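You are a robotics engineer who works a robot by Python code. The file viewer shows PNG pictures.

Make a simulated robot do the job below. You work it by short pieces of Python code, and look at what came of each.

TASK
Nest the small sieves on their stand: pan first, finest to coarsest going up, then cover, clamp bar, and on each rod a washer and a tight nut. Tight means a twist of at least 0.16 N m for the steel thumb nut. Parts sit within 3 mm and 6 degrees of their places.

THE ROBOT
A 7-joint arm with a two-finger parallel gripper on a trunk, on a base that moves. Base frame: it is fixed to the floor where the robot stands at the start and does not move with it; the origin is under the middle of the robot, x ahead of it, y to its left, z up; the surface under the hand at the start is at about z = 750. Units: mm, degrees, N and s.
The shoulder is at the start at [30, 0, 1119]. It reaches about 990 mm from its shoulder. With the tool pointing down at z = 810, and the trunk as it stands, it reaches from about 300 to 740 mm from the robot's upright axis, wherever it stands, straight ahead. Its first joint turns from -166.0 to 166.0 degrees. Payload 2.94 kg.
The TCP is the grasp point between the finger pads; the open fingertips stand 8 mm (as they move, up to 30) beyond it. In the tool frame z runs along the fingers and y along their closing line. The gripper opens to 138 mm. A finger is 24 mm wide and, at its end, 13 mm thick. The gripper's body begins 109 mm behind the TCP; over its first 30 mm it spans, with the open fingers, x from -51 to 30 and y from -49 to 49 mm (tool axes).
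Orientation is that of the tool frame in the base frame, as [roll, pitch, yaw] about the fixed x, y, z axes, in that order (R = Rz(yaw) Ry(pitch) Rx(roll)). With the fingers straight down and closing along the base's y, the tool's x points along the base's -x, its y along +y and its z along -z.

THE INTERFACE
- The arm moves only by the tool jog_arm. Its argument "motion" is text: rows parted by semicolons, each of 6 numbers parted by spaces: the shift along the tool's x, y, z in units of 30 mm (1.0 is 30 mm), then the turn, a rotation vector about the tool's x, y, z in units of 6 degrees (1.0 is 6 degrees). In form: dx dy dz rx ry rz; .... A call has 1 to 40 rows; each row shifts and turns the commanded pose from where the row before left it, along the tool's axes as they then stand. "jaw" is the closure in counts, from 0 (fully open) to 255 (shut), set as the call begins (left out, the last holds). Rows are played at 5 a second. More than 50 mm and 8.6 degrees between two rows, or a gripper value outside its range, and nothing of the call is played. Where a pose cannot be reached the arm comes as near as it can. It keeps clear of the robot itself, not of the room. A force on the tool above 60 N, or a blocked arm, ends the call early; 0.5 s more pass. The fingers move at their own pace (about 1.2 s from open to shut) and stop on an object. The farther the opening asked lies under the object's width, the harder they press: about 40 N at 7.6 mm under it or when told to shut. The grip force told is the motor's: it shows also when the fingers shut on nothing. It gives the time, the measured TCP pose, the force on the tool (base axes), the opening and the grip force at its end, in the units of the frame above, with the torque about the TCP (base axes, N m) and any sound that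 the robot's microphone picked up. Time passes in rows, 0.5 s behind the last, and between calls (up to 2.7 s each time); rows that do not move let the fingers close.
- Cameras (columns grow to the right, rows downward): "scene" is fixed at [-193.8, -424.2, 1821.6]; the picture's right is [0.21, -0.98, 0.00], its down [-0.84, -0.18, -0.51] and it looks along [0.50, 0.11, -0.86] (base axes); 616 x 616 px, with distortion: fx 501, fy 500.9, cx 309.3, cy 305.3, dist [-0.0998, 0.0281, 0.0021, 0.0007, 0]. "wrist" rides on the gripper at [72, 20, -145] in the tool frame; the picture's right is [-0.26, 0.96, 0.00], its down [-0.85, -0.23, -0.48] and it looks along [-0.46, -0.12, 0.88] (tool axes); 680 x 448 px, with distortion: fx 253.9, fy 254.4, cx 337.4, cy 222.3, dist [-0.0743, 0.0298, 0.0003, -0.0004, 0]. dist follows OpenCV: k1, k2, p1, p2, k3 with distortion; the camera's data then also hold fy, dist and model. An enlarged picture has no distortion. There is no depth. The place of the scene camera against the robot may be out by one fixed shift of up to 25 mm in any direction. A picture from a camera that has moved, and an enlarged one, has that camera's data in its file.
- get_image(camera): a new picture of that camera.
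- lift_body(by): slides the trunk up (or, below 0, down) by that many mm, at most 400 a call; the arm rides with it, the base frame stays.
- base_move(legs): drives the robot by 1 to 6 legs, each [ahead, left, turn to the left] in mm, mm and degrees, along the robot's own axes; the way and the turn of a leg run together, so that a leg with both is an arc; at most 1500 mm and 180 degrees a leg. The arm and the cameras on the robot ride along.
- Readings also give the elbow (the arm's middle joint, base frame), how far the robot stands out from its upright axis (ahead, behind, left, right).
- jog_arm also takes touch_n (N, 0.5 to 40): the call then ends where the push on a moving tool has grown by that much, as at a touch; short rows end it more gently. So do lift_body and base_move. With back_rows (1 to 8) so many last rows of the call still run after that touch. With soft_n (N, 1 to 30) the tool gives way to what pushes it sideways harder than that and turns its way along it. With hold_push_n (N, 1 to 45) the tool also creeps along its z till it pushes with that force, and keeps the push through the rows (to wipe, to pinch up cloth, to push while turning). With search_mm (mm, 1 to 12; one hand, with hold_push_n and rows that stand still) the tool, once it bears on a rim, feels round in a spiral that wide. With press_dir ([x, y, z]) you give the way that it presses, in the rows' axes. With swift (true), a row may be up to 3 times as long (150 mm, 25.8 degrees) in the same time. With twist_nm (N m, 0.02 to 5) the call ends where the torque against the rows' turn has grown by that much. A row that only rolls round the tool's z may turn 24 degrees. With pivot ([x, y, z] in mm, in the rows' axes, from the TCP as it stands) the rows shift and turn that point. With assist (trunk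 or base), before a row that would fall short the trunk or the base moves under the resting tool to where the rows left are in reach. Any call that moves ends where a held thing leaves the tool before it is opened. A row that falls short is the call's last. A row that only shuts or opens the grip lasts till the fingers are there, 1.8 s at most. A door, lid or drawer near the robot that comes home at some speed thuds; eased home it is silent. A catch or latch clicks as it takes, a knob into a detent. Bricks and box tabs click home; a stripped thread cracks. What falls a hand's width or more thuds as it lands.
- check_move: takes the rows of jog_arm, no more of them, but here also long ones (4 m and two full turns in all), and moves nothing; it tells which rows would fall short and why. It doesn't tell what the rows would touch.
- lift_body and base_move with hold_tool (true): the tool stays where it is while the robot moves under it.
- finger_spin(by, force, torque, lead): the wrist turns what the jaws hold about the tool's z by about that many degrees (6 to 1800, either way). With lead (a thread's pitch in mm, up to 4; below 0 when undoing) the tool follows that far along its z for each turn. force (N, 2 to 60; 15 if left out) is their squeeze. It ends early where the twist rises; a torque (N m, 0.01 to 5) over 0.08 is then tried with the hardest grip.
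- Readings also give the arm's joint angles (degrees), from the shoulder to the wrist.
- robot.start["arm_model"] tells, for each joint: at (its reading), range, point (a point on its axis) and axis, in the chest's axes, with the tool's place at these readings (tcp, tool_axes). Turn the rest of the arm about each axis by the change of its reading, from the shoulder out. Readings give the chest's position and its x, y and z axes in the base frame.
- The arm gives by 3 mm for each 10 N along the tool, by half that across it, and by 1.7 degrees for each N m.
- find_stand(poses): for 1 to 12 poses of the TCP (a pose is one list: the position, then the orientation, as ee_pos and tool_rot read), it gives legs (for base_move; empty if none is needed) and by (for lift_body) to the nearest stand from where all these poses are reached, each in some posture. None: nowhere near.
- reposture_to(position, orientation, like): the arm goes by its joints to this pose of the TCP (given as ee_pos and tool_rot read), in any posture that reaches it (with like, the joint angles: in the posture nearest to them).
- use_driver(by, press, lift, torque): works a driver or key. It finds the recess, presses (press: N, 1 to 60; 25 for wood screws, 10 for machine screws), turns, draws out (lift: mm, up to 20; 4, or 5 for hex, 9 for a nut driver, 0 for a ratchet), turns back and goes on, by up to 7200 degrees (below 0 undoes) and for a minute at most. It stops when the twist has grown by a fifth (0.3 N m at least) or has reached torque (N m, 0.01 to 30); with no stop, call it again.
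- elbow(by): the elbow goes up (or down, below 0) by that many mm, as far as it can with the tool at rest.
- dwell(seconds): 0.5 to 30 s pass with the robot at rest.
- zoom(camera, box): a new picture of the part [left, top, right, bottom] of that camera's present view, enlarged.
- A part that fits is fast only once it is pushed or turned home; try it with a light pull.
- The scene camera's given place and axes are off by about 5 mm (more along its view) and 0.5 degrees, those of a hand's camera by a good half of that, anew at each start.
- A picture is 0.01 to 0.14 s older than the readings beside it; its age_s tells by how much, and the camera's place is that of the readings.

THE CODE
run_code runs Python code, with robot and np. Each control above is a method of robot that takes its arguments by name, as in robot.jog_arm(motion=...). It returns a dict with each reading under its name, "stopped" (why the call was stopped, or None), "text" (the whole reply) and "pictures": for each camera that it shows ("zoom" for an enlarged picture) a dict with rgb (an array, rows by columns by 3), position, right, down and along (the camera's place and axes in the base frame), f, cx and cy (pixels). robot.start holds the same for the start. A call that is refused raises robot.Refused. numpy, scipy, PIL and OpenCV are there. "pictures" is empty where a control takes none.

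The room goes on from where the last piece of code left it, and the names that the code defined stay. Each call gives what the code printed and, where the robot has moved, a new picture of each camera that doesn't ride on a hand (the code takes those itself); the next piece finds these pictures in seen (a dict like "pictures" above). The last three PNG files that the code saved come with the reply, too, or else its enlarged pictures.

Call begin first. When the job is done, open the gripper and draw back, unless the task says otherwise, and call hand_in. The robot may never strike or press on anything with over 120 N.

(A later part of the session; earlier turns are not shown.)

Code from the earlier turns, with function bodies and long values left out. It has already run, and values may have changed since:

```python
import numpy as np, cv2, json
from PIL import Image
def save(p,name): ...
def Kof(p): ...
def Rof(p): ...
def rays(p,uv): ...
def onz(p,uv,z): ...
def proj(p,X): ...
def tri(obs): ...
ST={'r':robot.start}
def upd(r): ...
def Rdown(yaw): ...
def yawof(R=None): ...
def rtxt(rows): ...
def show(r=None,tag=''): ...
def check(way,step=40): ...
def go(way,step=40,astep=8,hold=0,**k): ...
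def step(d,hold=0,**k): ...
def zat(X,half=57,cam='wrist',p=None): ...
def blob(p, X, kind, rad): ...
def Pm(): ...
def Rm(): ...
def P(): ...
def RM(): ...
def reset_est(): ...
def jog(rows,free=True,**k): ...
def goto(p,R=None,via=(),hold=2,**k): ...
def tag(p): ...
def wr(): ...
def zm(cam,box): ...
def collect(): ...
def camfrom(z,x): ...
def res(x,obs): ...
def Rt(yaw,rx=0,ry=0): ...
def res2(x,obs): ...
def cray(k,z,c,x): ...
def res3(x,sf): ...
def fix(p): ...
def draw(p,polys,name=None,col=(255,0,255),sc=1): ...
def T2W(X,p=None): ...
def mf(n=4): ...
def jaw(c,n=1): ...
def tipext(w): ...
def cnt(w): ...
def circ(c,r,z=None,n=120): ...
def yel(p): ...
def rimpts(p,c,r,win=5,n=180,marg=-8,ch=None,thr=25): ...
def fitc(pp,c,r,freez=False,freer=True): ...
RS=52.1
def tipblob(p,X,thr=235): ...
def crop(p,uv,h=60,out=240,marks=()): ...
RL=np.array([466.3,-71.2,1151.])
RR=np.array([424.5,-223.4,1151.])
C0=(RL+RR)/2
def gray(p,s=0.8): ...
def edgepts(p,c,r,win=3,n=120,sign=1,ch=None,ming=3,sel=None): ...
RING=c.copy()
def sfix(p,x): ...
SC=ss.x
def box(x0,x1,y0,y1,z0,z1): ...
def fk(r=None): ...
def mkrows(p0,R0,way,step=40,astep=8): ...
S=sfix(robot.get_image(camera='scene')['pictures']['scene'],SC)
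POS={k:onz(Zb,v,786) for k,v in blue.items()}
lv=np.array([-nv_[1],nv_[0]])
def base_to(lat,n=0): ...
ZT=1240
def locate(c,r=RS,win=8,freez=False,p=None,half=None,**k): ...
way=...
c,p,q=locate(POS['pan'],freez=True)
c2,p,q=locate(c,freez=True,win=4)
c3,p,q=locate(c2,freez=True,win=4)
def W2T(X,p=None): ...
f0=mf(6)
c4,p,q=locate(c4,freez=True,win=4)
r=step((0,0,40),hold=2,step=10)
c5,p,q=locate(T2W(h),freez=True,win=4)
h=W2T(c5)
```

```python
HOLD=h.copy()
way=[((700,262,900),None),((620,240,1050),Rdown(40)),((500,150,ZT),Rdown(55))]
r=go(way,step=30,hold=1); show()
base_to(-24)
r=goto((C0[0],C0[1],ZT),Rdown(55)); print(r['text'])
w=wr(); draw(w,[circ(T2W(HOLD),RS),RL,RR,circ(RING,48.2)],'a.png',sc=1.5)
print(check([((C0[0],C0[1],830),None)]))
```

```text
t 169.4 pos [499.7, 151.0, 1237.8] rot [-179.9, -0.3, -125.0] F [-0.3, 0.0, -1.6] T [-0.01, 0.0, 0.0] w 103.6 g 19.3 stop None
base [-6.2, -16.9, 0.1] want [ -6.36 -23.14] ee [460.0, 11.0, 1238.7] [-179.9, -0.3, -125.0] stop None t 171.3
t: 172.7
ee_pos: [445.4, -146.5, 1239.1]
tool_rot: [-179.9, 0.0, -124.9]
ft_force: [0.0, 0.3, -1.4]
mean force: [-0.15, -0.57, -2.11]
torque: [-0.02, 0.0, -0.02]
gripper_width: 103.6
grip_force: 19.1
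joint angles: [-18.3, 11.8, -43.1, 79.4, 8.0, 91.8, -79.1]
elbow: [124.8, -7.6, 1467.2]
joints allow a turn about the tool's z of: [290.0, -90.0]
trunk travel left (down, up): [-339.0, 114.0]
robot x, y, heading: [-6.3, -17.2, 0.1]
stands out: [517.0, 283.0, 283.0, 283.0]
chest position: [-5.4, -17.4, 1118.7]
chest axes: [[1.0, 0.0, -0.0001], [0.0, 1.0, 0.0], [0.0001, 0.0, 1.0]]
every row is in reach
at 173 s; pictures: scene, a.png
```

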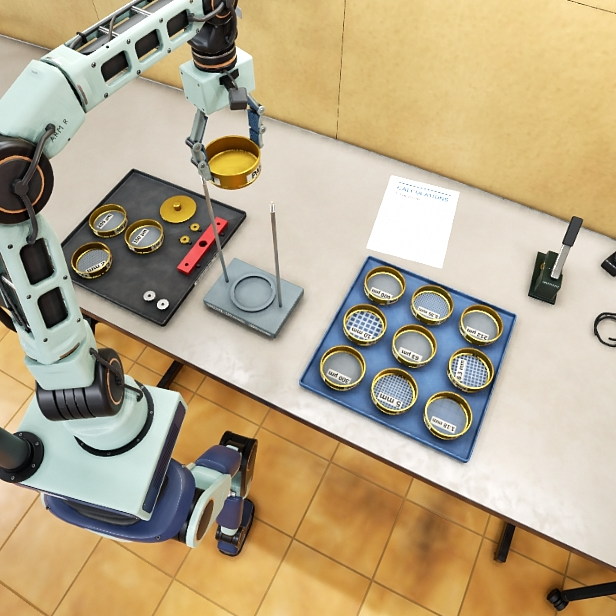

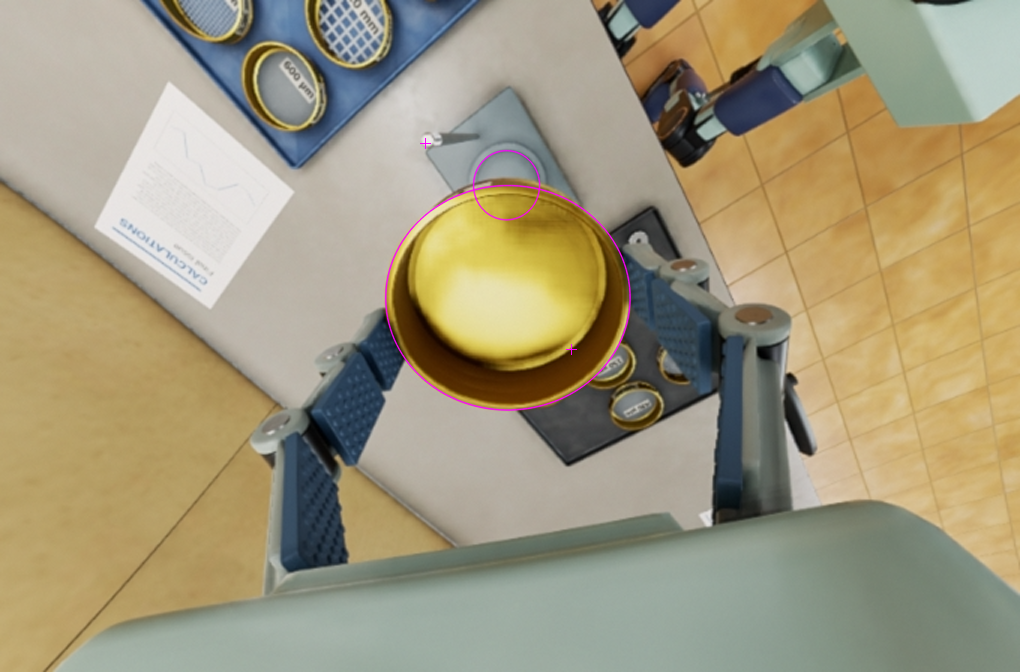

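```python
CS=np.array([445.4,-147.3])
def over(zt,tgt=None,R=None):
    R=Rdown(55) if R is None else R
    t=CS if tgt is None else tgt
    o=R@HOLD
    return np.array([t[0]-o[0],t[1]-o[1],zt])
r=goto(over(1015),Rdown(55),step=15,touch_n=4); show()
save(zm('scene',[150,100,320,270]),'a.png')
w=wr(); draw(w,[circ(T2W(HOLD),RS),[RL,RL-[0,0,368]],[RR,RR-[0,0,368]],circ(RING,48.2)],'b.png',sc=1.5)
```

```text
t 182.3 pos [445.7, -146.9, 1017.0] rot [180.0, 0.1, -124.9] F [0.2, -0.4, -2.3] T [0.0, 0.02, 0.02] w 103.6 g 19.6 stop None
at 182 s; pictures: scene, a.png, b.png
```

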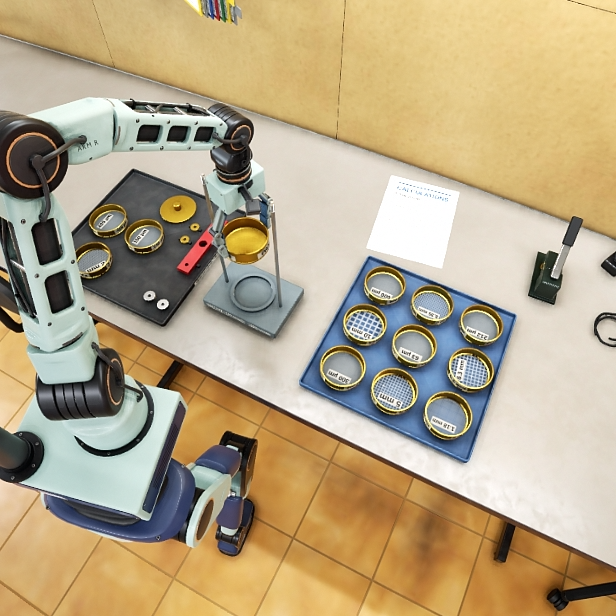

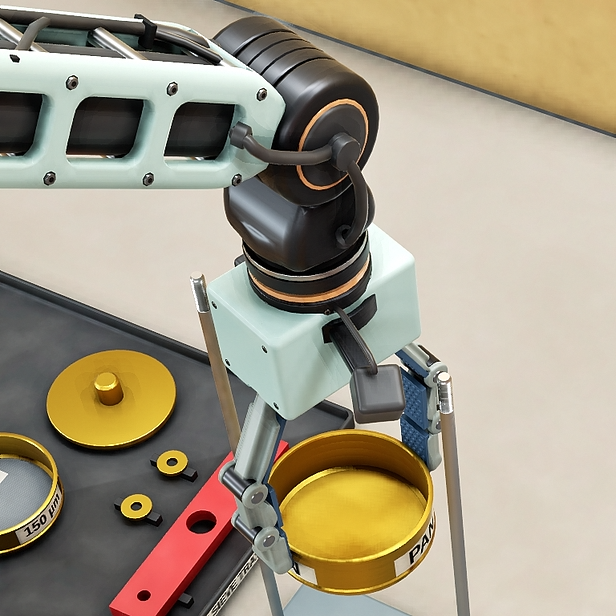

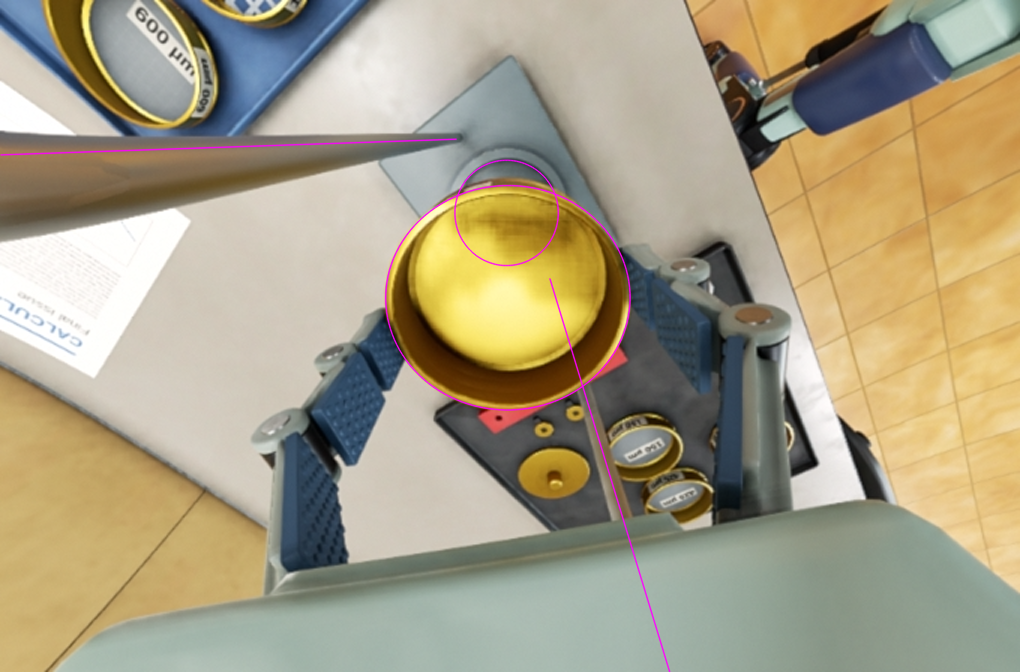

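```python
def arcfit(p,c,r,sign,held_r=RS+2.5,win=3,ch=None,depth=(0,30)):
    hc=[T2W(HOLD+[0,0,d],p) for d in depth]
    def sel(e):
        X=c+e*(r-win); o=p['position']
        for H in hc:
            Y=o+(X-o)*(H[2]-o[2])/(X[2]-o[2])
            if np.linalg.norm(Y[:2]-H[:2])<held_r: return False
        return True
    uv=edgepts(p,c,r,win=win,n=240,sign=sign,sel=sel,ch=ch)
    return fitc([(p,uv)],c,r,freer=False),uv
ims=[]
for zt in (1015,950,900):
    r=goto(over(zt),Rdown(55),step=15,touch_n=4); show()
    if r['stopped']: break
    p=zat(RING+Rdown(55)@np.array([30,8,0]),half=57)
    (ci,_,q),uv=arcfit(p,RING,48.2,1); print('inner',ci,q,'held',T2W(HOLD))
    (co,_,q),uv=arcfit(p,RING,56,-1); print('outer',co,q)
    ims.append(draw(p,[circ(RING,48.2),circ(RING,56),circ(T2W(HOLD),RS)]))
Image.fromarray(np.vstack(ims)).save('a.png')
```

```text
t 183.1 pos [445.9, -147.6, 1014.9] rot [180.0, 0.1, -124.9] F [-0.7, 0.1, -2.3] T [0.01, -0.04, 0.01] w 103.6 g 19.9 stop None
inner [ 443.76 -147.38  792.81] (50, 50, 0.02) held [ 445.47 -147.54 1007.37]
outer [ 443.88 -147.23  792.81] (73, 73, 0.04)
 t 186.4 pos [447.0, -147.7, 950.8] rot [180.0, 0.1, -124.9] F [0.3, 0.2, -2.0] T [-0.02, 0.03, 0.02] w 103.6 g 19.5 stop None
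inner [ 443.91 -147.07  792.81] (18, 18, 0.02) held [ 445.71 -147.52  942.58]
outer [ 444.04 -146.9   792.81] (63, 63, 0.04)
 t 189.0 pos [445.1, -147.2, 900.2] rot [180.0, 0.1, -124.9] F [0.0, -0.1, -1.1] T [0.0, 0.03, -0.01] w 103.6 g 20.1 stop None
Traceback (most recent call last):
  File "code29", line 17, in <module>
    (ci,_,q),uv=arcfit(p,RING,48.2,1); print('inner',ci,q,'held',T2W(HOLD))
                ~~~~~~^^^^^^^^^^^^^^^
  File "code29", line 11, in arcfit
    return fitc([(p,uv)],c,r,freer=False),uv
           ~~~~^^^^^^^^^^^^^^^^^^^^^^^^^^
  File "code17", line 28, in fitc
    s=least_squares(f,[c[0],c[1],r,c[2]],loss='cauchy',f_scale=0.25); e=f(s.x)
  File "code17", line 27, in f
    return np.concatenate([np.linalg.norm(onz(p,uv,z).reshape(-1,3)[:,:2]-x[:2],axis=1)-rr for p,uv in pp if len(uv)])
           ~~~~~~~~~~~~~~^^^^^^^^^^^^^^^^^^^^^^^^^^^^^^^^^^^^^^^^^^^^^^^^^^^^^^^^^^^^^^^^^^^^^^^^^^^^^^^^^^^^^^^^^^^^^
ValueError: need at least one array to concatenate
at 189 s; pictures: scene, 359_zoom.png, 362_zoom.png, 365_zoom.png
```

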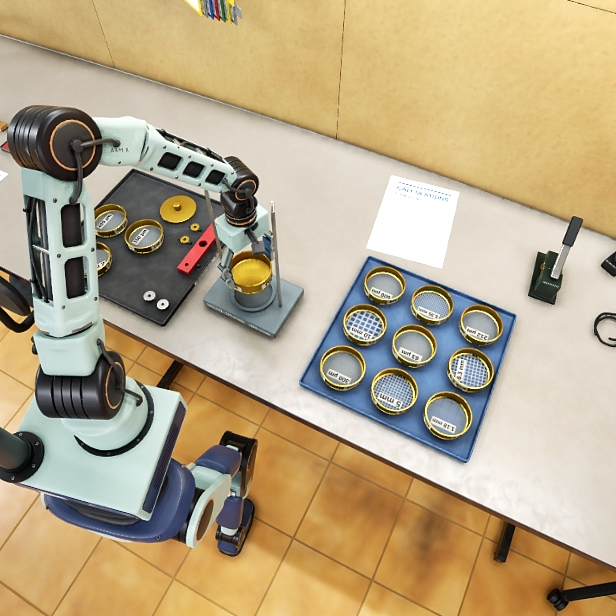

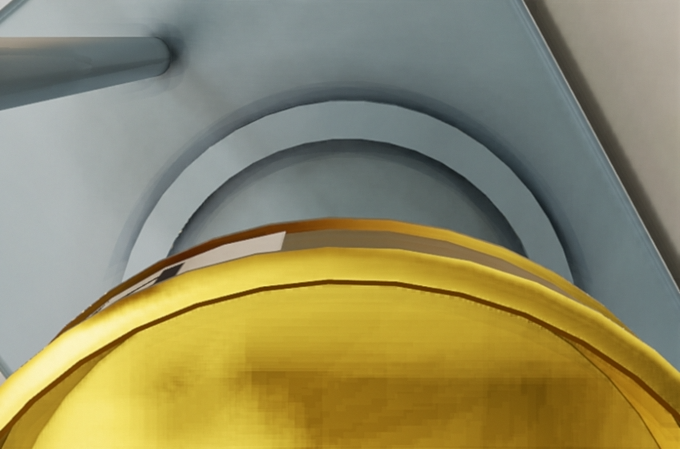

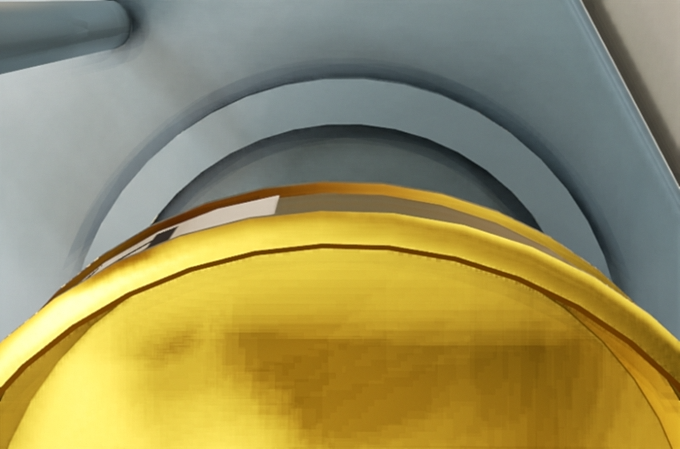

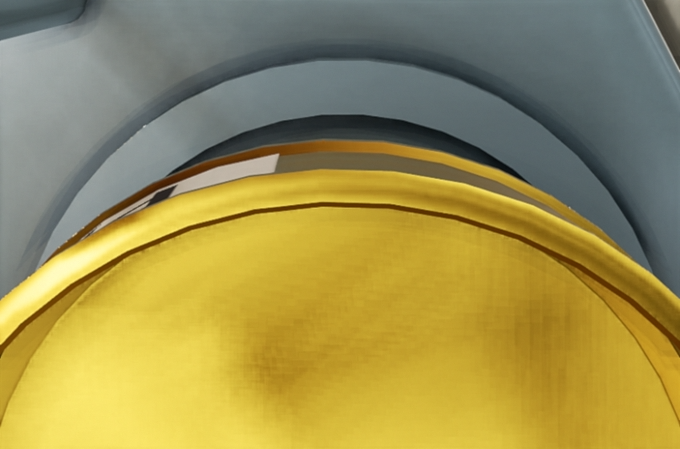

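```python
tg=CS.copy()
for zt in (900,865):
    if zt<900: r=goto(over(zt,tg),Rdown(55),step=10,touch_n=4)
    p=zat(RING+Rdown(55)@np.array([30,8,0]),half=65)
    (co,_,q),uv=arcfit(p,RING,56,-1,held_r=RS+0.5,win=2.5); print('outer',co,q,'held',T2W(HOLD))
    tg=co[:2]
draw(p,[circ(co,56),circ(T2W(HOLD),RS)],'a.png')
r=goto(over(848,tg),Rdown(55),step=10,touch_n=4); show()
r=goto(over(826,tg),Rdown(55),step=1,touch_n=3,hold=0); show(); print(mf())
```

```text
outer [ 444.91 -146.54  792.81] (70, 70, 0.05) held [ 445.29 -147.39  892.44]
outer [ 444.73 -146.98  792.81] (68, 68, 0.05) held [ 444.65 -146.6   857.08]
 t 192.4 pos [445.1, -147.5, 845.9] rot [180.0, 0.1, -124.9] F [0.9, 0.7, -2.5] T [-0.02, -0.02, -0.04] w 103.6 g 19.4 stop None
STOPPED stopped in row 12: the force on the tool changed by as much as was asked; the commanded pose now lies on the row's line, as far along as the tool got
 t 195.4 pos [445.4, -147.2, 838.7] rot [180.0, 0.1, -124.9] F [0.1, -0.3, -2.1] T [0.01, -0.04, 0.0] w 103.6 g 19.5 stop stopped in row 12: the force on the tool changed by as much as was asked; the commanded pose now lies on the row's line, as far along as the tool got
[-0.01 -0.01 -1.78]
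at 196 s; pictures: scene, a.png
```

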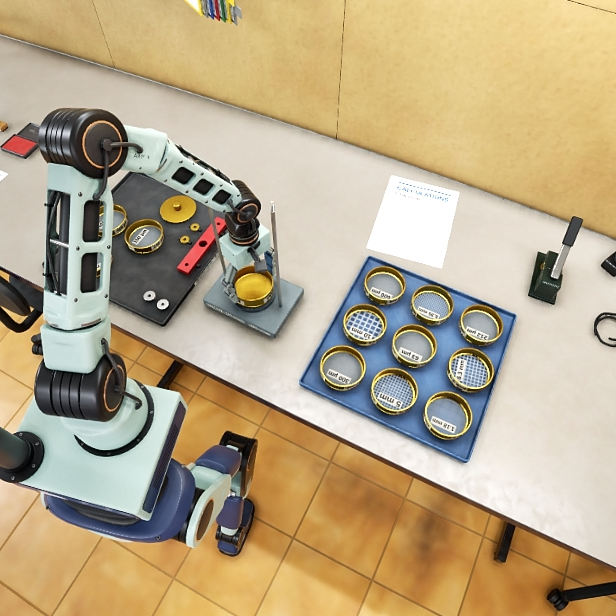

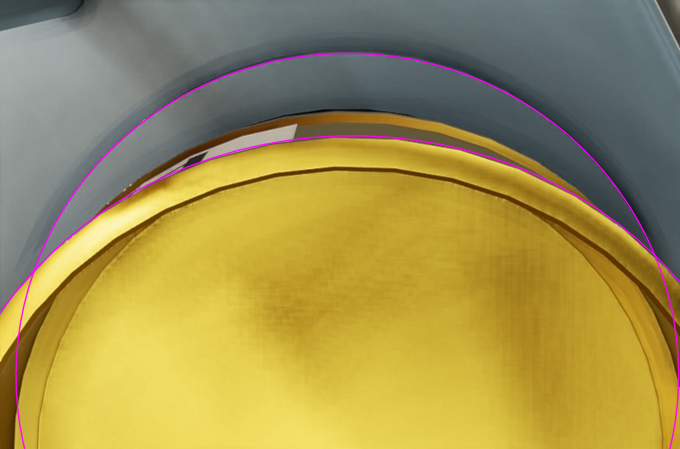

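```python
for i in range(3):
    r=step((0,0,-0.8),hold=1,free=False); f=mf(); print(P(),Pm(),f,ST['r']['torque'])
    if f[2]>2: break
z=sfix(zm('scene',[205,245,305,345]),SC); draw(z,[],'a.png',sc=1.5)
c5,p,q=locate(T2W(HOLD),freez=True,win=4); print(W2T(c5),q); draw(p,[circ(c5,RS)],'b.png')
```

```text
[ 445.4 -147.2  837.9] [ 445.8 -146.7  838.2] [-1.94 -1.08 -0.77] [-0.05, 0.07, -0.04]
[ 445.4 -147.2  837.1] [ 445.5 -146.9  836.8] [-1.84 -0.53  1.27] [-0.03, -0.05, -0.01]
[ 445.4 -147.2  836.3] [ 445.3 -145.6  835.6] [-1.93 -0.05  0.98] [-0.05, -0.06, 0.0]
[ 0.19 -0.17  7.38] ((129, 123, 0.1), 52.1)
at 200 s; pictures: scene, a.png, b.png
```

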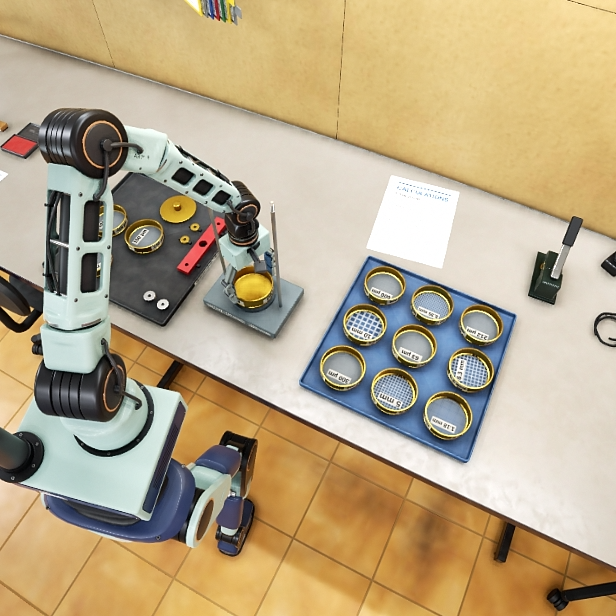

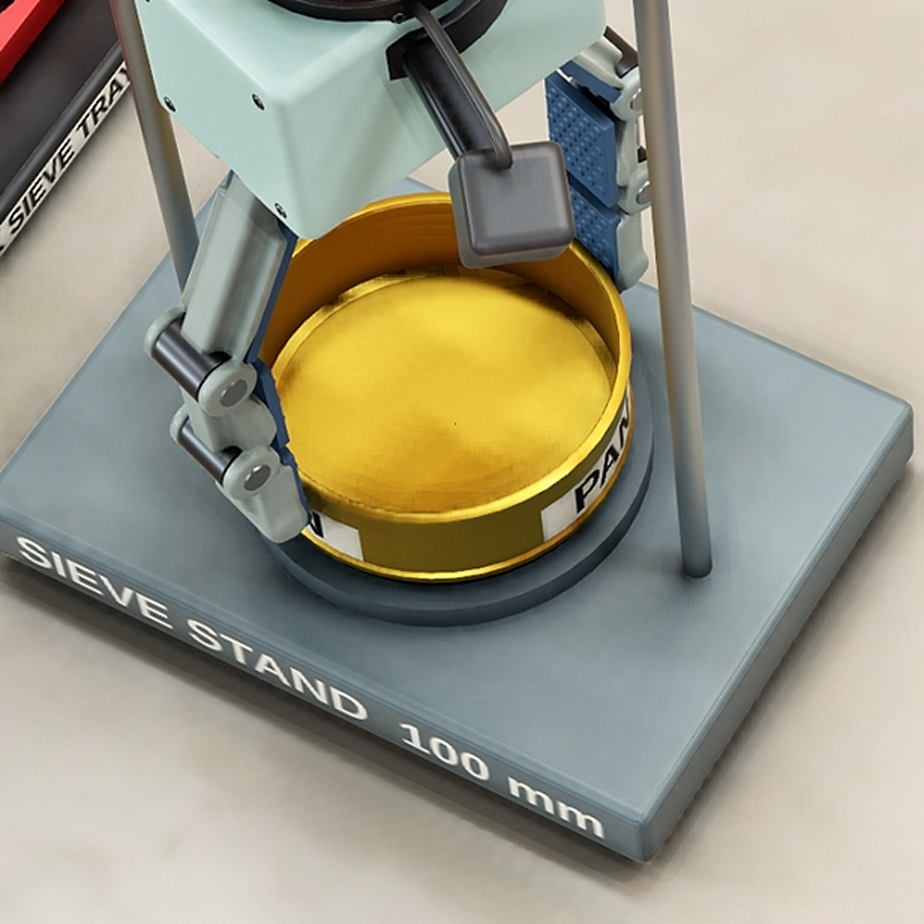

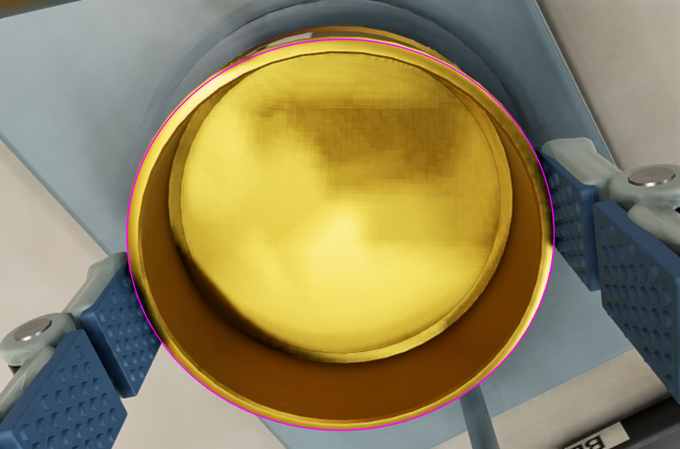

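```python
def insert(zmin,fstop=6,dz=0.8,gain=0.2,n=30,verbose=True):
    f=mf(4)
    for i in range(n):
        lat=np.clip(np.where(abs(f[:2])>0.6,f[:2],0)*gain,-0.5,0.5)
        r=jog(mkrows(P(),RM(),[(P()+[lat[0],lat[1],-dz],None)])+[np.zeros(6)]*4,free=False); f=np.array(r['mean force'])
        if verbose: print(P(),Pm(),f,r['torque'])
        if f[2]>fstop or P()[2]<zmin or r['stopped']: break
    return f
insert(824)
z=sfix(zm('scene',[205,245,305,345]),SC); draw(z,[],'a.png',sc=1.5)
c5,p,q=locate(T2W(HOLD),freez=True,win=4); print(W2T(c5),c5,q); draw(p,[circ(c5,RS)],'b.png')
```

```text
[ 445.05 -147.2   835.5 ] [ 445.1 -145.8  835.2] [-3.51 -0.38  2.21] [-0.01, -0.04, -0.02]
[ 444.55 -147.2   834.7 ] [ 444.5 -147.3  835.5] [-2.06 -0.85 -0.19] [0.06, 0.02, 0.04]
[ 444.14 -147.37  833.9 ] [ 443.8 -148.1  834. ] [-1.   -1.23  1.01] [-0.04, 0.0, 0.0]
[ 443.94 -147.62  833.1 ] [ 443.8 -148.1  834. ] [-0.7  -0.47  3.11] [0.0, 0.0, 0.01]
[ 443.8  -147.62  832.3 ] [ 443.8 -148.1  833.9] [-1.2  -0.92  4.6 ] [-0.05, 0.06, -0.01]
[ 443.56 -147.8   831.5 ] [ 444.3 -147.6  831.8] [ 2.18  1.6  -0.92] [0.01, -0.07, -0.07]
[ 443.99 -147.48  830.7 ] [ 444.6 -147.7  831.5] [ 0.73  1.9  -0.24] [0.08, -0.02, 0.02]
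[ 444.14 -147.1   829.9 ] [ 444.5 -147.6  831.5] [0.38 0.69 0.29] [0.05, 0.04, 0.01]
[ 444.14 -146.96  829.1 ] [ 444.8 -147.6  831.4] [-0.17  0.3   2.91] [0.1, 0.26, -0.02]
[ 444.14 -146.96  828.3 ] [ 444.  -147.2  831.1] [0.01 0.16 4.8 ] [-0.1, -0.12, -0.03]
[ 444.14 -146.96  827.5 ] [ 443.9 -147.3  830.7] [-0.27  0.07  4.86] [0.05, 0.16, -0.06]
[ 444.14 -146.96  826.7 ] [ 445.7 -147.8  830.6] [-0.1   0.51  4.98] [0.06, 0.07, -0.11]
[ 444.14 -146.96  825.9 ] [ 445.6 -147.8  830.4] [-0.72  0.61  7.73] [-0.04, -0.15, -0.11]
[ 0.37 -0.16  6.45] [ 444.07 -147.35  819.45] ((130, 125, 0.05), 52.1)
at 216 s; pictures: scene, a.png, b.png
```

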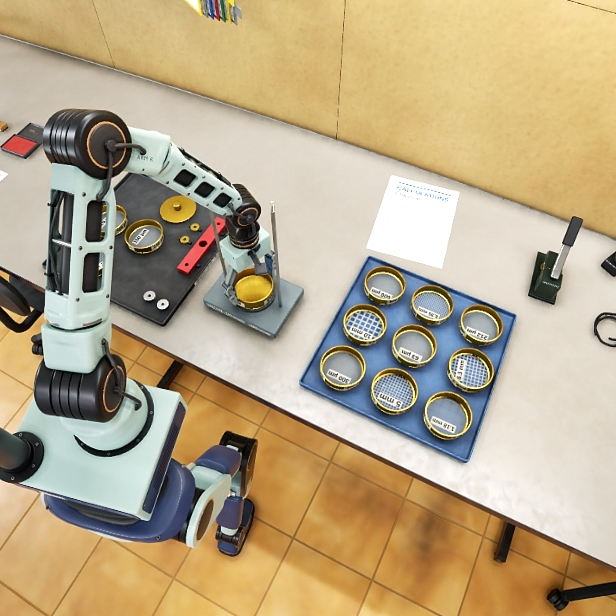

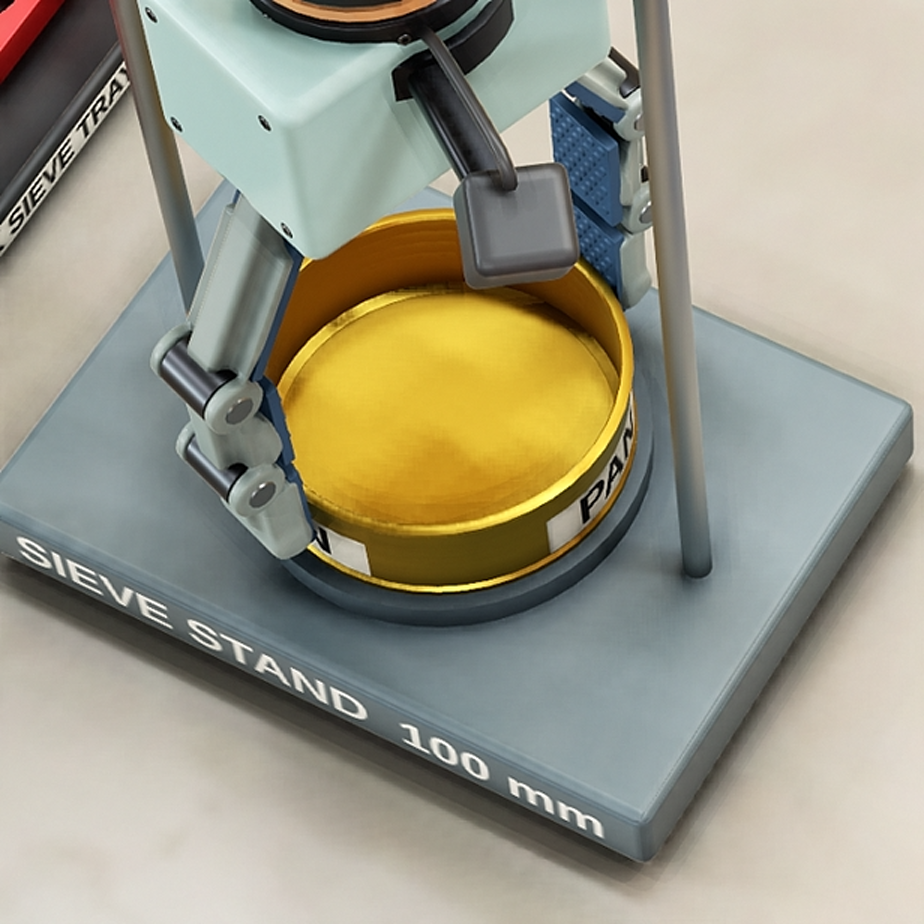

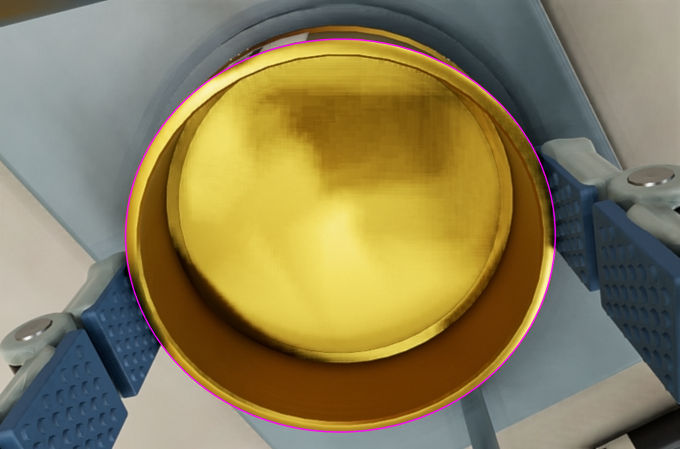

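```python
r=step((0,0,3.5),hold=2,free=False); print(mf())
jaw(cnt(118)); jog([np.zeros(6)]*2); show()
r=goto((CS[0],CS[1],870),Rdown(55),step=10,touch_n=4); show()
c,p,q=locate([444.2,-147.2,824],freez=True,win=4); print(c,q)
(co,_,q)=fitc([(p,edgepts(p,RING,56,sign=-1,sel=lambda e:e@(p['position']-RING)>55))],RING,56,freer=False); print(co,q)
draw(p,[circ(c,RS)],'b.png')
z=sfix(zm('scene',[205,245,305,345]),SC); draw(z,[],'a.png',sc=1.5)
STACK=[c.copy()]
```

```text
[-0.3   0.04 -0.46]
 t 218.5 pos [445.6, -147.7, 830.4] rot [-179.9, 0.0, -124.9] F [-0.2, 0.0, -0.1] T [0.01, 0.02, 0.0] w 117.8 g 0.0 stop None
 t 220.7 pos [446.0, -146.0, 870.8] rot [-179.9, 0.0, -124.9] F [0.3, 0.0, -0.3] T [0.01, -0.01, 0.02] w 117.8 g 0.0 stop None
[ 444.13 -148.38  823.53] ((130, 130, 0.05), 52.1)
[ 449.01 -150.41  792.81] (16, 7, 0.43)
at 221 s; pictures: scene, b.png, a.png
```

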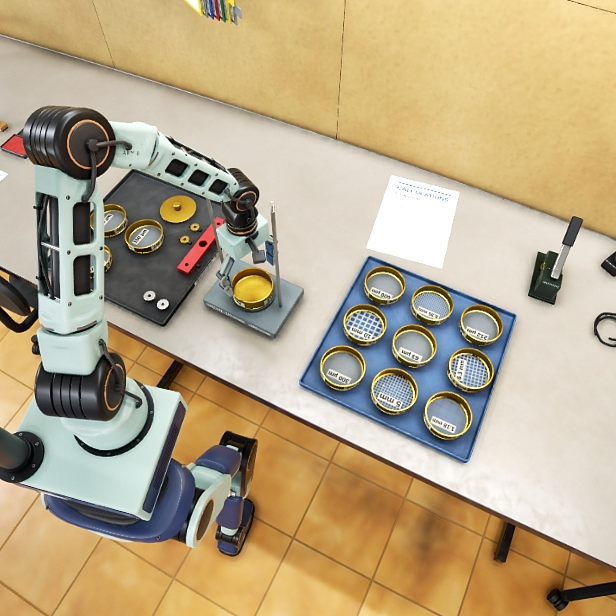

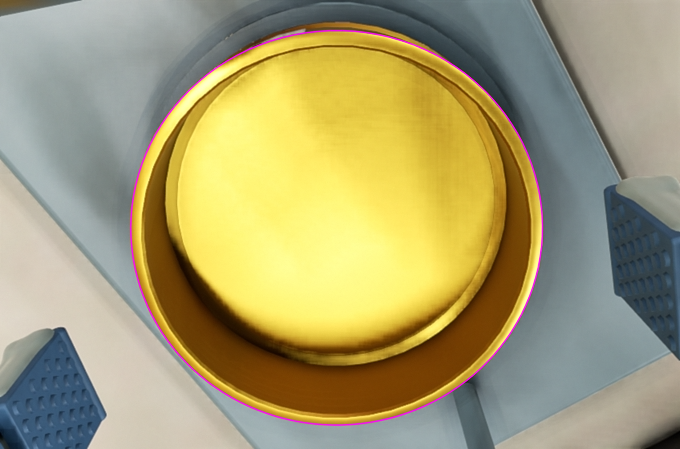

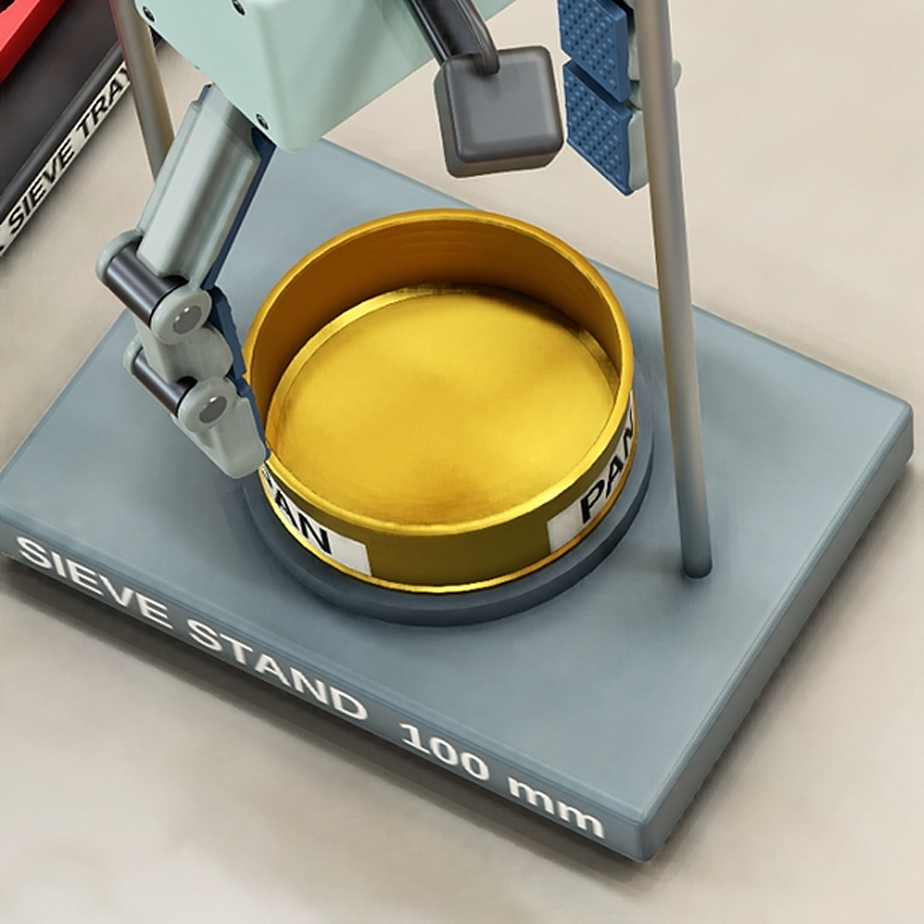

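```python
class Halt(Exception): pass
def must(r):
    if r['stopped'] or 'out of reach' in r['text']: 
        print(r['text']); raise Halt('stopped')
    return r
def withdraw():
    p=P()
    if p[2]<1180: must(goto((CS[0],CS[1],1180),Rdown(55),step=25,touch_n=6,hold=0))
    must(goto((CS[0],CS[1],ZT),Rdown(55),hold=1))
def latof(): 
    x,y,h=ST['r']['robot x, y, heading']; return np.array([x,y])@lv
def viapt(c):
    # a high point on the way, well clear of the rods, within reach
    x,y,h=ST['r']['robot x, y, heading']; sh=np.array([x+30,y]); d=c[:2]-sh; L=np.linalg.norm(d)
    v=sh+d/L*min(max(L,400),540)
    return v
def pick(name,lat,yaw=30):
    global HOLD
    c=POS[name].copy(); c[2]=786
    if abs(latof()-lat)>25: must(base_to(lat))
    v=viapt(c); R=Rdown(yaw)
    dmin=min(np.linalg.norm(v-RL[:2]),np.linalg.norm(v-RR[:2])); assert dmin>170,dmin
    way=[((v[0],v[1],ZT),R),((c[0],c[1],1020),R),((c[0],c[1],890),R)]
    t=check(way); assert t.startswith('every'),t
    must(go(way,hold=2,jaw=cnt(122)))
    c,p,q=locate(c,freez=False); c,p,q=locate(c,freez=True,win=4,p=p); print('far',c,q); lab=p['rgb']
    assert abs(c[2]-786)<3 and q[0][1]>70
    must(goto((c[0],c[1],825),R)); c,p,q=locate(c,freez=True,win=4); print('mid',c,q)
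    must(goto((c[0],c[1],c[2]+7.5),R,step=8,touch_n=4)); c,p,q=locate(c,freez=True,win=4); h=W2T(c); print('low',h,q)
    if np.linalg.norm(h-[0,0,7.5])>0.8:
        must(goto((c[0],c[1],c[2]+7.5),R)); c,p,q=locate(c,freez=True,win=4); h=W2T(c); print('low',h,q)
    jaw(cnt(99)); r=jog([np.zeros(6)]*3); print('grip',r['gripper_width'],r['grip_force'],r['mean force'])
    assert 102<r['gripper_width']<105.5
    must(step((0,0,50),hold=2,step=10)); f=mf(6)
    c,p,q=locate(T2W(h),freez=True,win=4); HOLD=W2T(c); print('held',HOLD,q,'F',f)
    Image.fromarray(np.hstack([lab,draw(p,[circ(c,RS)])])).save('pick.png')
    c=P(); must(go([((c[0],c[1],1020),R),((v[0],v[1],ZT),Rdown(55))],step=30,hold=1))
withdraw()
pick('63',-280)
show(); print(ST['r']['joint angles'],ST['r']['elbow'])
```

```text
base [-75.5, -267.5, 0.1] want [ -74.17 -270.  ] ee [376.4, -392.5, 1239.2] [180.0, -0.3, -124.7] stop None t 237.2
far [ 388.18 -556.15  787.35] ((132, 132, 0.05), 52.1)
mid [ 388.12 -557.57  785.18] ((129, 129, 0.05), 52.1)
low [1.46 1.22 7.65] ((130, 130, 0.05), 52.1)
low [-0.55  0.38  6.61] ((129, 129, 0.05), 52.1)
grip 104.7 24.2 [0.18, 0.01, 0.29]
held [-0.67 -0.27  6.64] ((120, 111, 0.06), 52.1) F [ 0.   -0.01 -1.37]
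 t 252.6 pos [394.1, -557.8, 1240.9] rot [-179.9, 0.1, -124.8] F [-0.5, 0.3, -0.4] T [0.02, -0.04, 0.0] w 104.7 g 23.1 stop None
[11.1, 29.3, -41.4, 56.6, 19.2, 100.0, -100.3] [144.1, -326.6, 1418.1]
at 253 s; pictures: scene, pick.png
```

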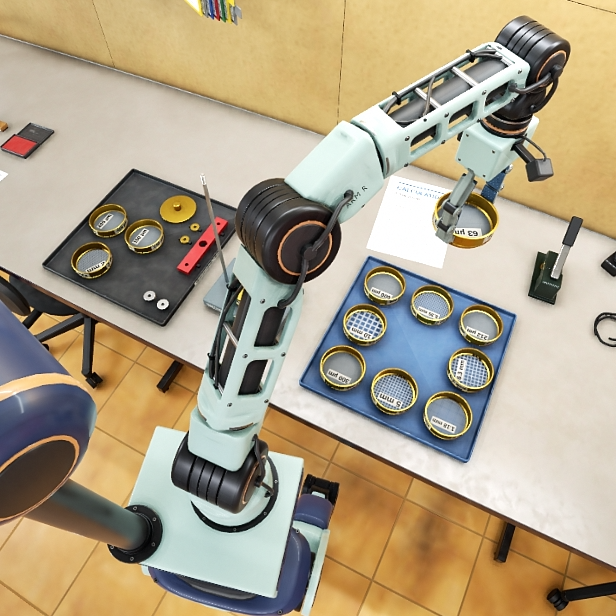

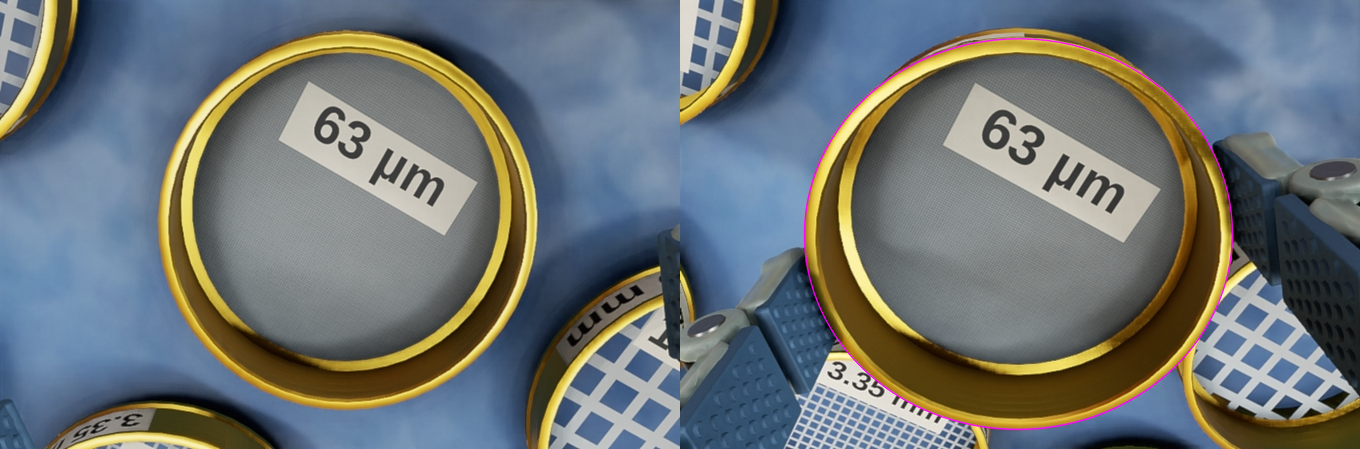

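```python
HB=32.0   # rim level to skirt bottom
def approach(lat=-24):
    if abs(latof()-lat)>25: must(base_to(lat))
    must(goto(over(ZT),Rdown(55),step=30))
    top=STACK[-1][2]; zc=top+1.5+HB+HOLD[2]   # TCP z when the skirt enters the rim
    must(goto(over(min(ZT,zc+70)),Rdown(55),step=25,touch_n=5))
    return zc
CS=np.array([444.5,-147.4])
zc=approach(); show(); print(zc)
top=np.r_[CS,STACK[-1][2]]
p=zat(top+Rdown(55)@np.array([35,10,0]),half=57)
draw(p,[],'a.png',sc=1.5)
def polar(p,c,r0=42,r1=58):
    a0=np.arctan2(*(p['position']-c)[[1,0]]); A=a0+np.radians(np.arange(-70,70,0.25)); Rr=np.arange(r0,r1,0.05)
    X=np.stack([c[0]+np.outer(Rr,np.cos(A)),c[1]+np.outer(Rr,np.sin(A)),np.full((len(Rr),len(A)),c[2])],-1)
    uv=proj(p,X.reshape(-1,3)).reshape(len(Rr),len(A),2).astype(np.float32)
    im=cv2.remap(p['rgb'],uv[...,0],uv[...,1],cv2.INTER_LINEAR)
    for r in range(r0,r1,2): cv2.putText(im,str(r),(0,int((r-r0)*20)+4),0,0.4,(255,0,255)); im[int((r-r0)*20),20:40]=(255,0,255)
    return im
a=polar(p,top); b=polar(p,T2W(HOLD))
Image.fromarray(np.hstack([a,b])).save('b.png')
```

```text
base [-8.1, -18.7, -0.3] want [ -6.36 -23.14] ee [462.3, -311.8, 1241.3] [-179.9, -0.1, -125.1] stop None t 255.2
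 t 269.7 pos [444.4, -148.3, 933.0] rot [-179.9, 0.0, -125.1] F [0.0, -0.5, -1.7] T [0.0, 0.02, 0.0] w 104.7 g 23.8 stop None
863.6661676183269
at 270 s; pictures: scene, a.png, b.png
```

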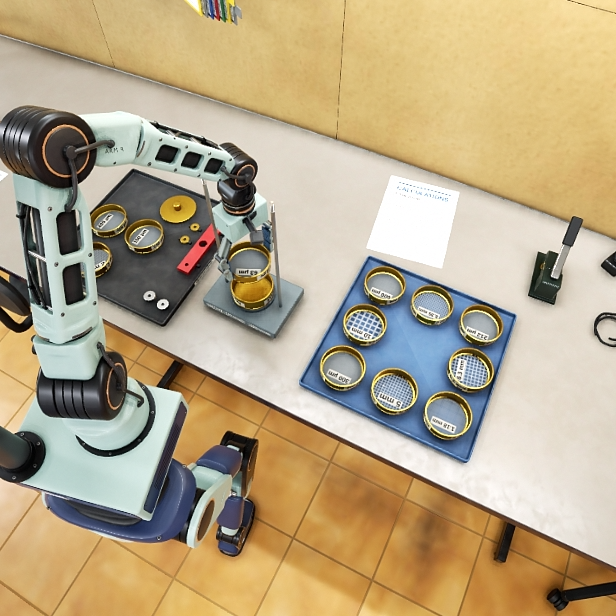

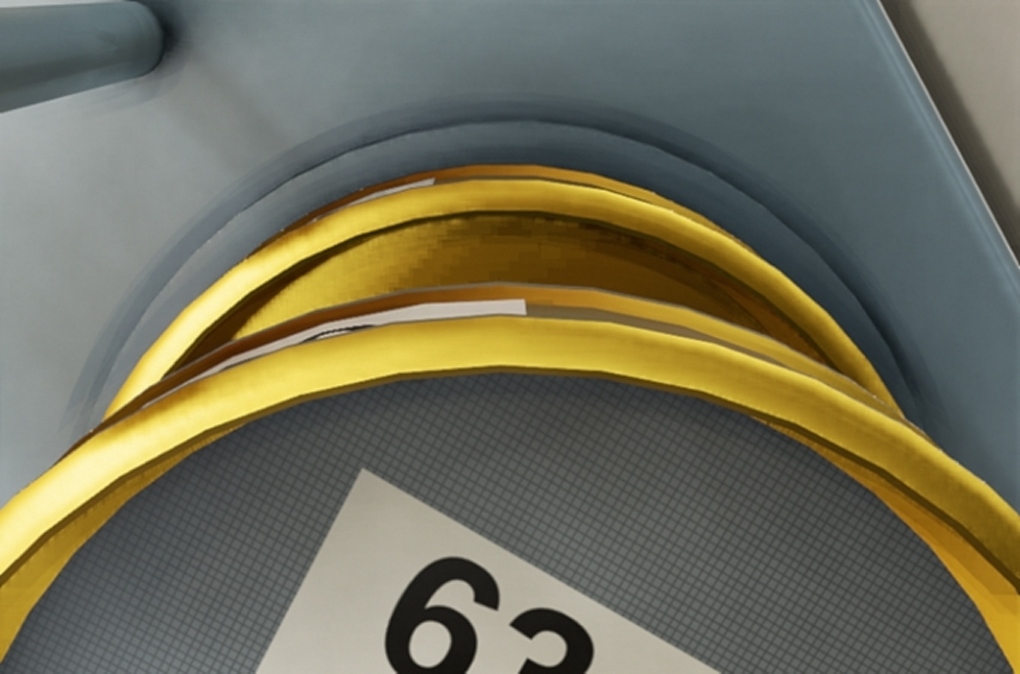

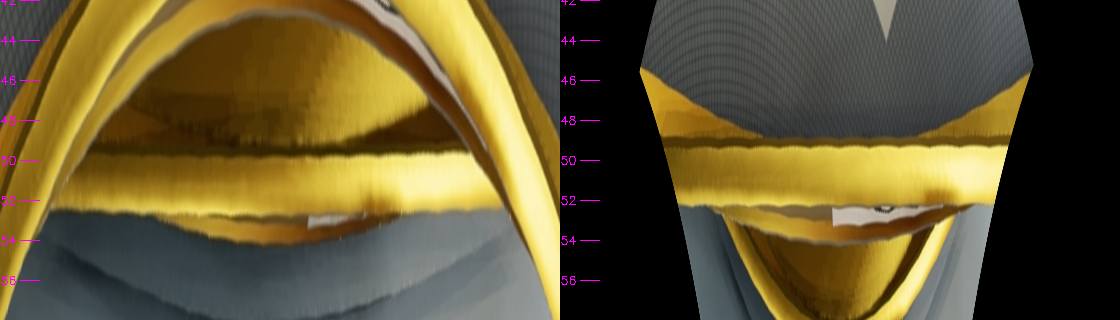

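```python
def toparc():
    top=np.r_[CS,STACK[-1][2]]
    p=zat(top+Rdown(55)@np.array([35,10,0]),half=60)
    for wn in (2.5,1.2):
        (top,_,q),uv=arcfit(p,top,49.25,1,held_r=RS+0.3,win=wn,depth=(0,22))
    return top,q,p
def nest(zc,verbose=True):
    t,q,p=toparc(); print('arc',t,q,'off',T2W(HOLD)[:2]-t[:2]); tg=t[:2] if (q[1]>20 and np.linalg.norm(t[:2]-CS)<3) else CS
    must(goto(over(zc+25,tg),Rdown(55),step=12,touch_n=4))
    try:
        t,q,p=toparc(); print('arc',t,q,'off',T2W(HOLD)[:2]-t[:2])
        if q[1]>20 and np.linalg.norm(t[:2]-tg)<2.5: tg=0.3*tg+0.7*t[:2]
    except Exception as e: print('no arc')
    must(goto(over(zc+4,tg),Rdown(55),step=8,touch_n=4,hold=1))
    rows=mkrows(P(),RM(),[(over(zc-14,tg),None)],step=1); r=jog(rows,touch_n=2.5); print('touch at',Pm(),'depth',zc-Pm()[2])
    f=insert(zc-20,verbose=verbose); print('seated depth',zc-Pm()[2],f)
    return zc-Pm()[2]
d=nest(zc)
z=sfix(zm('scene',[205,235,305,335]),SC); draw(z,[],'a.png',sc=1.5)
```

```text
arc [ 444.   -147.71  823.53] (54, 54, 0.04) off [0.71 0.1 ]
no arc
touch at [ 444.7 -148.2  855. ] depth 8.666167618326881
[ 444.7 -148.2  854.2] [ 444.6 -147.9  854.9] [ 0.47 -1.36  2.2 ] [0.08, 0.13, 0.04]
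[ 444.7  -148.47  853.4 ] [ 444.6 -147.9  854.9] [ 0.53 -0.51  2.79] [0.01, -0.11, 0.05]
[ 444.7  -148.47  852.6 ] [ 444.5 -148.   854.9] [ 0.08 -0.23  5.37] [0.17, 0.23, 0.0]
[ 444.7  -148.47  851.8 ] [ 444.6 -148.   854.8] [-0.05  0.11  7.52] [0.08, 0.1, -0.02]
seated depth 8.866167618326926 [-0.05  0.11  7.52]
at 282 s; pictures: scene, a.png
```

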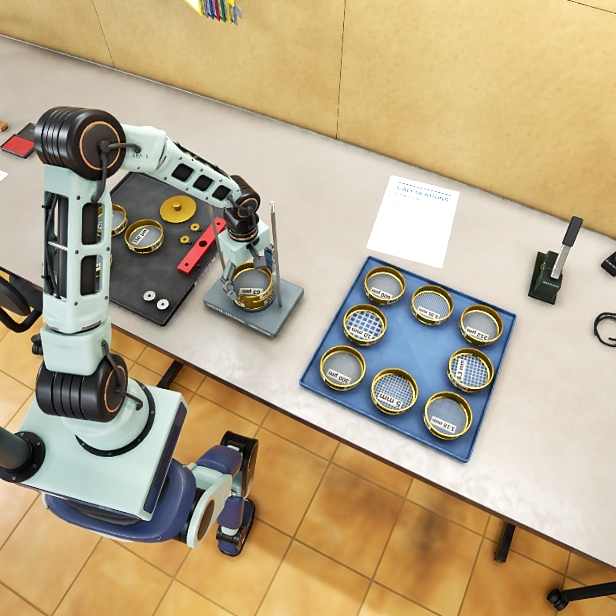

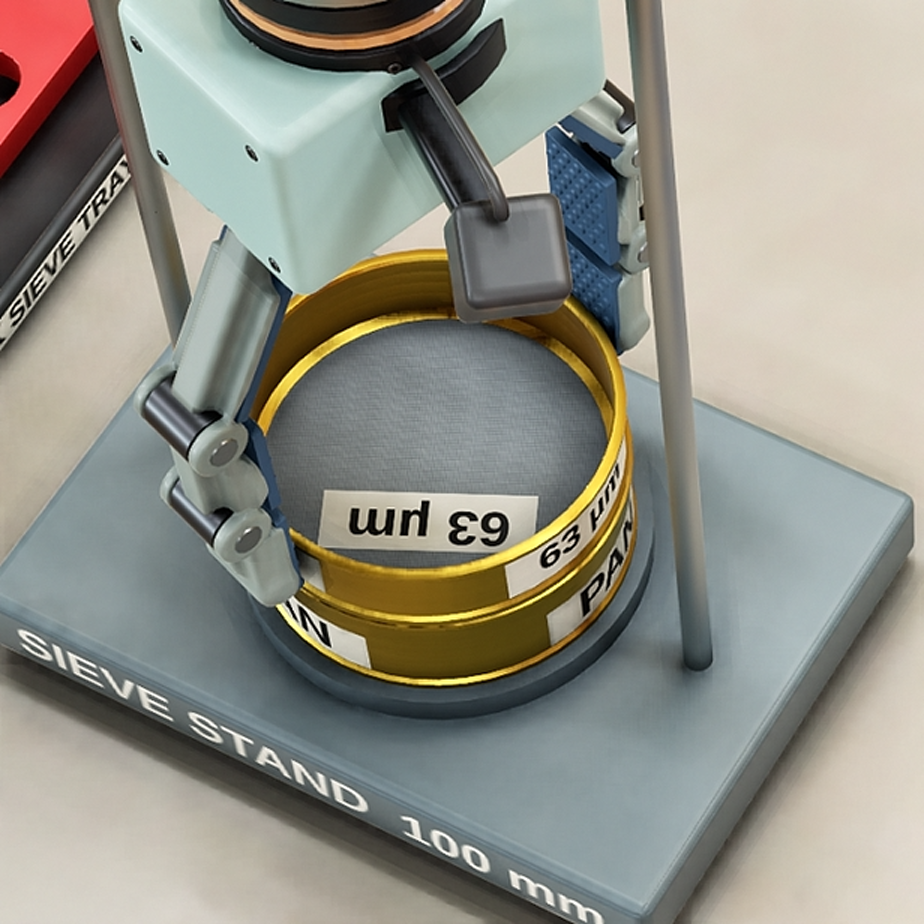

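```python
def release():
    f=mf(3); step((0,0,max(0,(f[2]-0.5)/2.8)),hold=2,free=False)
    jaw(cnt(118)); jog([np.zeros(6)]*2); z0=Pm()[2]; reset_est()
    must(goto((CS[0],CS[1],z0+40),Rdown(55),step=10,touch_n=4))
    c,p,q=locate([CS[0],CS[1],z0-HOLD[2]],freez=True,win=3.5); print('top now',c,q,'pitch',round(c[2]-STACK[-1][2],1))
    STACK.append(c.copy()); return p
def sidepic(name='side.png'):
    u,v=proj(S,np.r_[CS,STACK[-1][2]-20]); z=zm('scene',[u-55,v-50,u+55,v+60]); 
    if name: save(z,name)
    return z['rgb']
def cycle(name,lat,yaw=30):
    withdraw(); pick(name,lat,yaw); zc=approach(); d=nest(zc,verbose=False)
    if not 7.2<d<11.5: sidepic(); raise Halt('depth %.1f'%d)
    p=release(); a=sidepic(None)
    pk=np.array(Image.open('pick.png'))[:,:680]
    out=np.zeros((616,680+616,3),np.uint8); out[:449,:680]=pk; out[:,680:]=a
    Image.fromarray(out).save('done_%s.png'%name)
import os
release(); sidepic('s63.png')
cycle('150',-24); os.remove('pick.png')
```

```text
top now [ 443.8  -146.97  846.27] ((129, 129, 0.05), 52.1) pitch 22.7
far [567.47 196.32 785.83] ((128, 128, 0.05), 52.1)
mid [568.41 197.53 785.82] ((128, 128, 0.05), 52.1)
low [0.95 0.08 5.16] ((130, 130, 0.05), 52.1)
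low [ 0.16 -0.59  7.02] ((129, 129, 0.05), 52.1)
grip 105.0 23.4 [0.08, 0.01, 0.25]
held [ 0.3  -0.19  6.99] ((101, 84, 0.06), 52.1) F [ 0.18  0.18 -1.19]
est reset; off by [-1.92  3.15 -1.7 ] [0.1 0.1 0.3]
arc [ 443.77 -147.13  846.27] (53, 53, 0.05) off [ 1.68 -0.62]
no arc
touch at [ 445.  -146.3  877.8] depth 8.957932615227719
seated depth 9.057932615227628 [0.11 0.88 7.2 ]
top now [ 442.59 -146.82  870.2 ] ((129, 129, 0.05), 52.1) pitch 23.9
at 348 s; pictures: scene, s63.png, done_150.png
```

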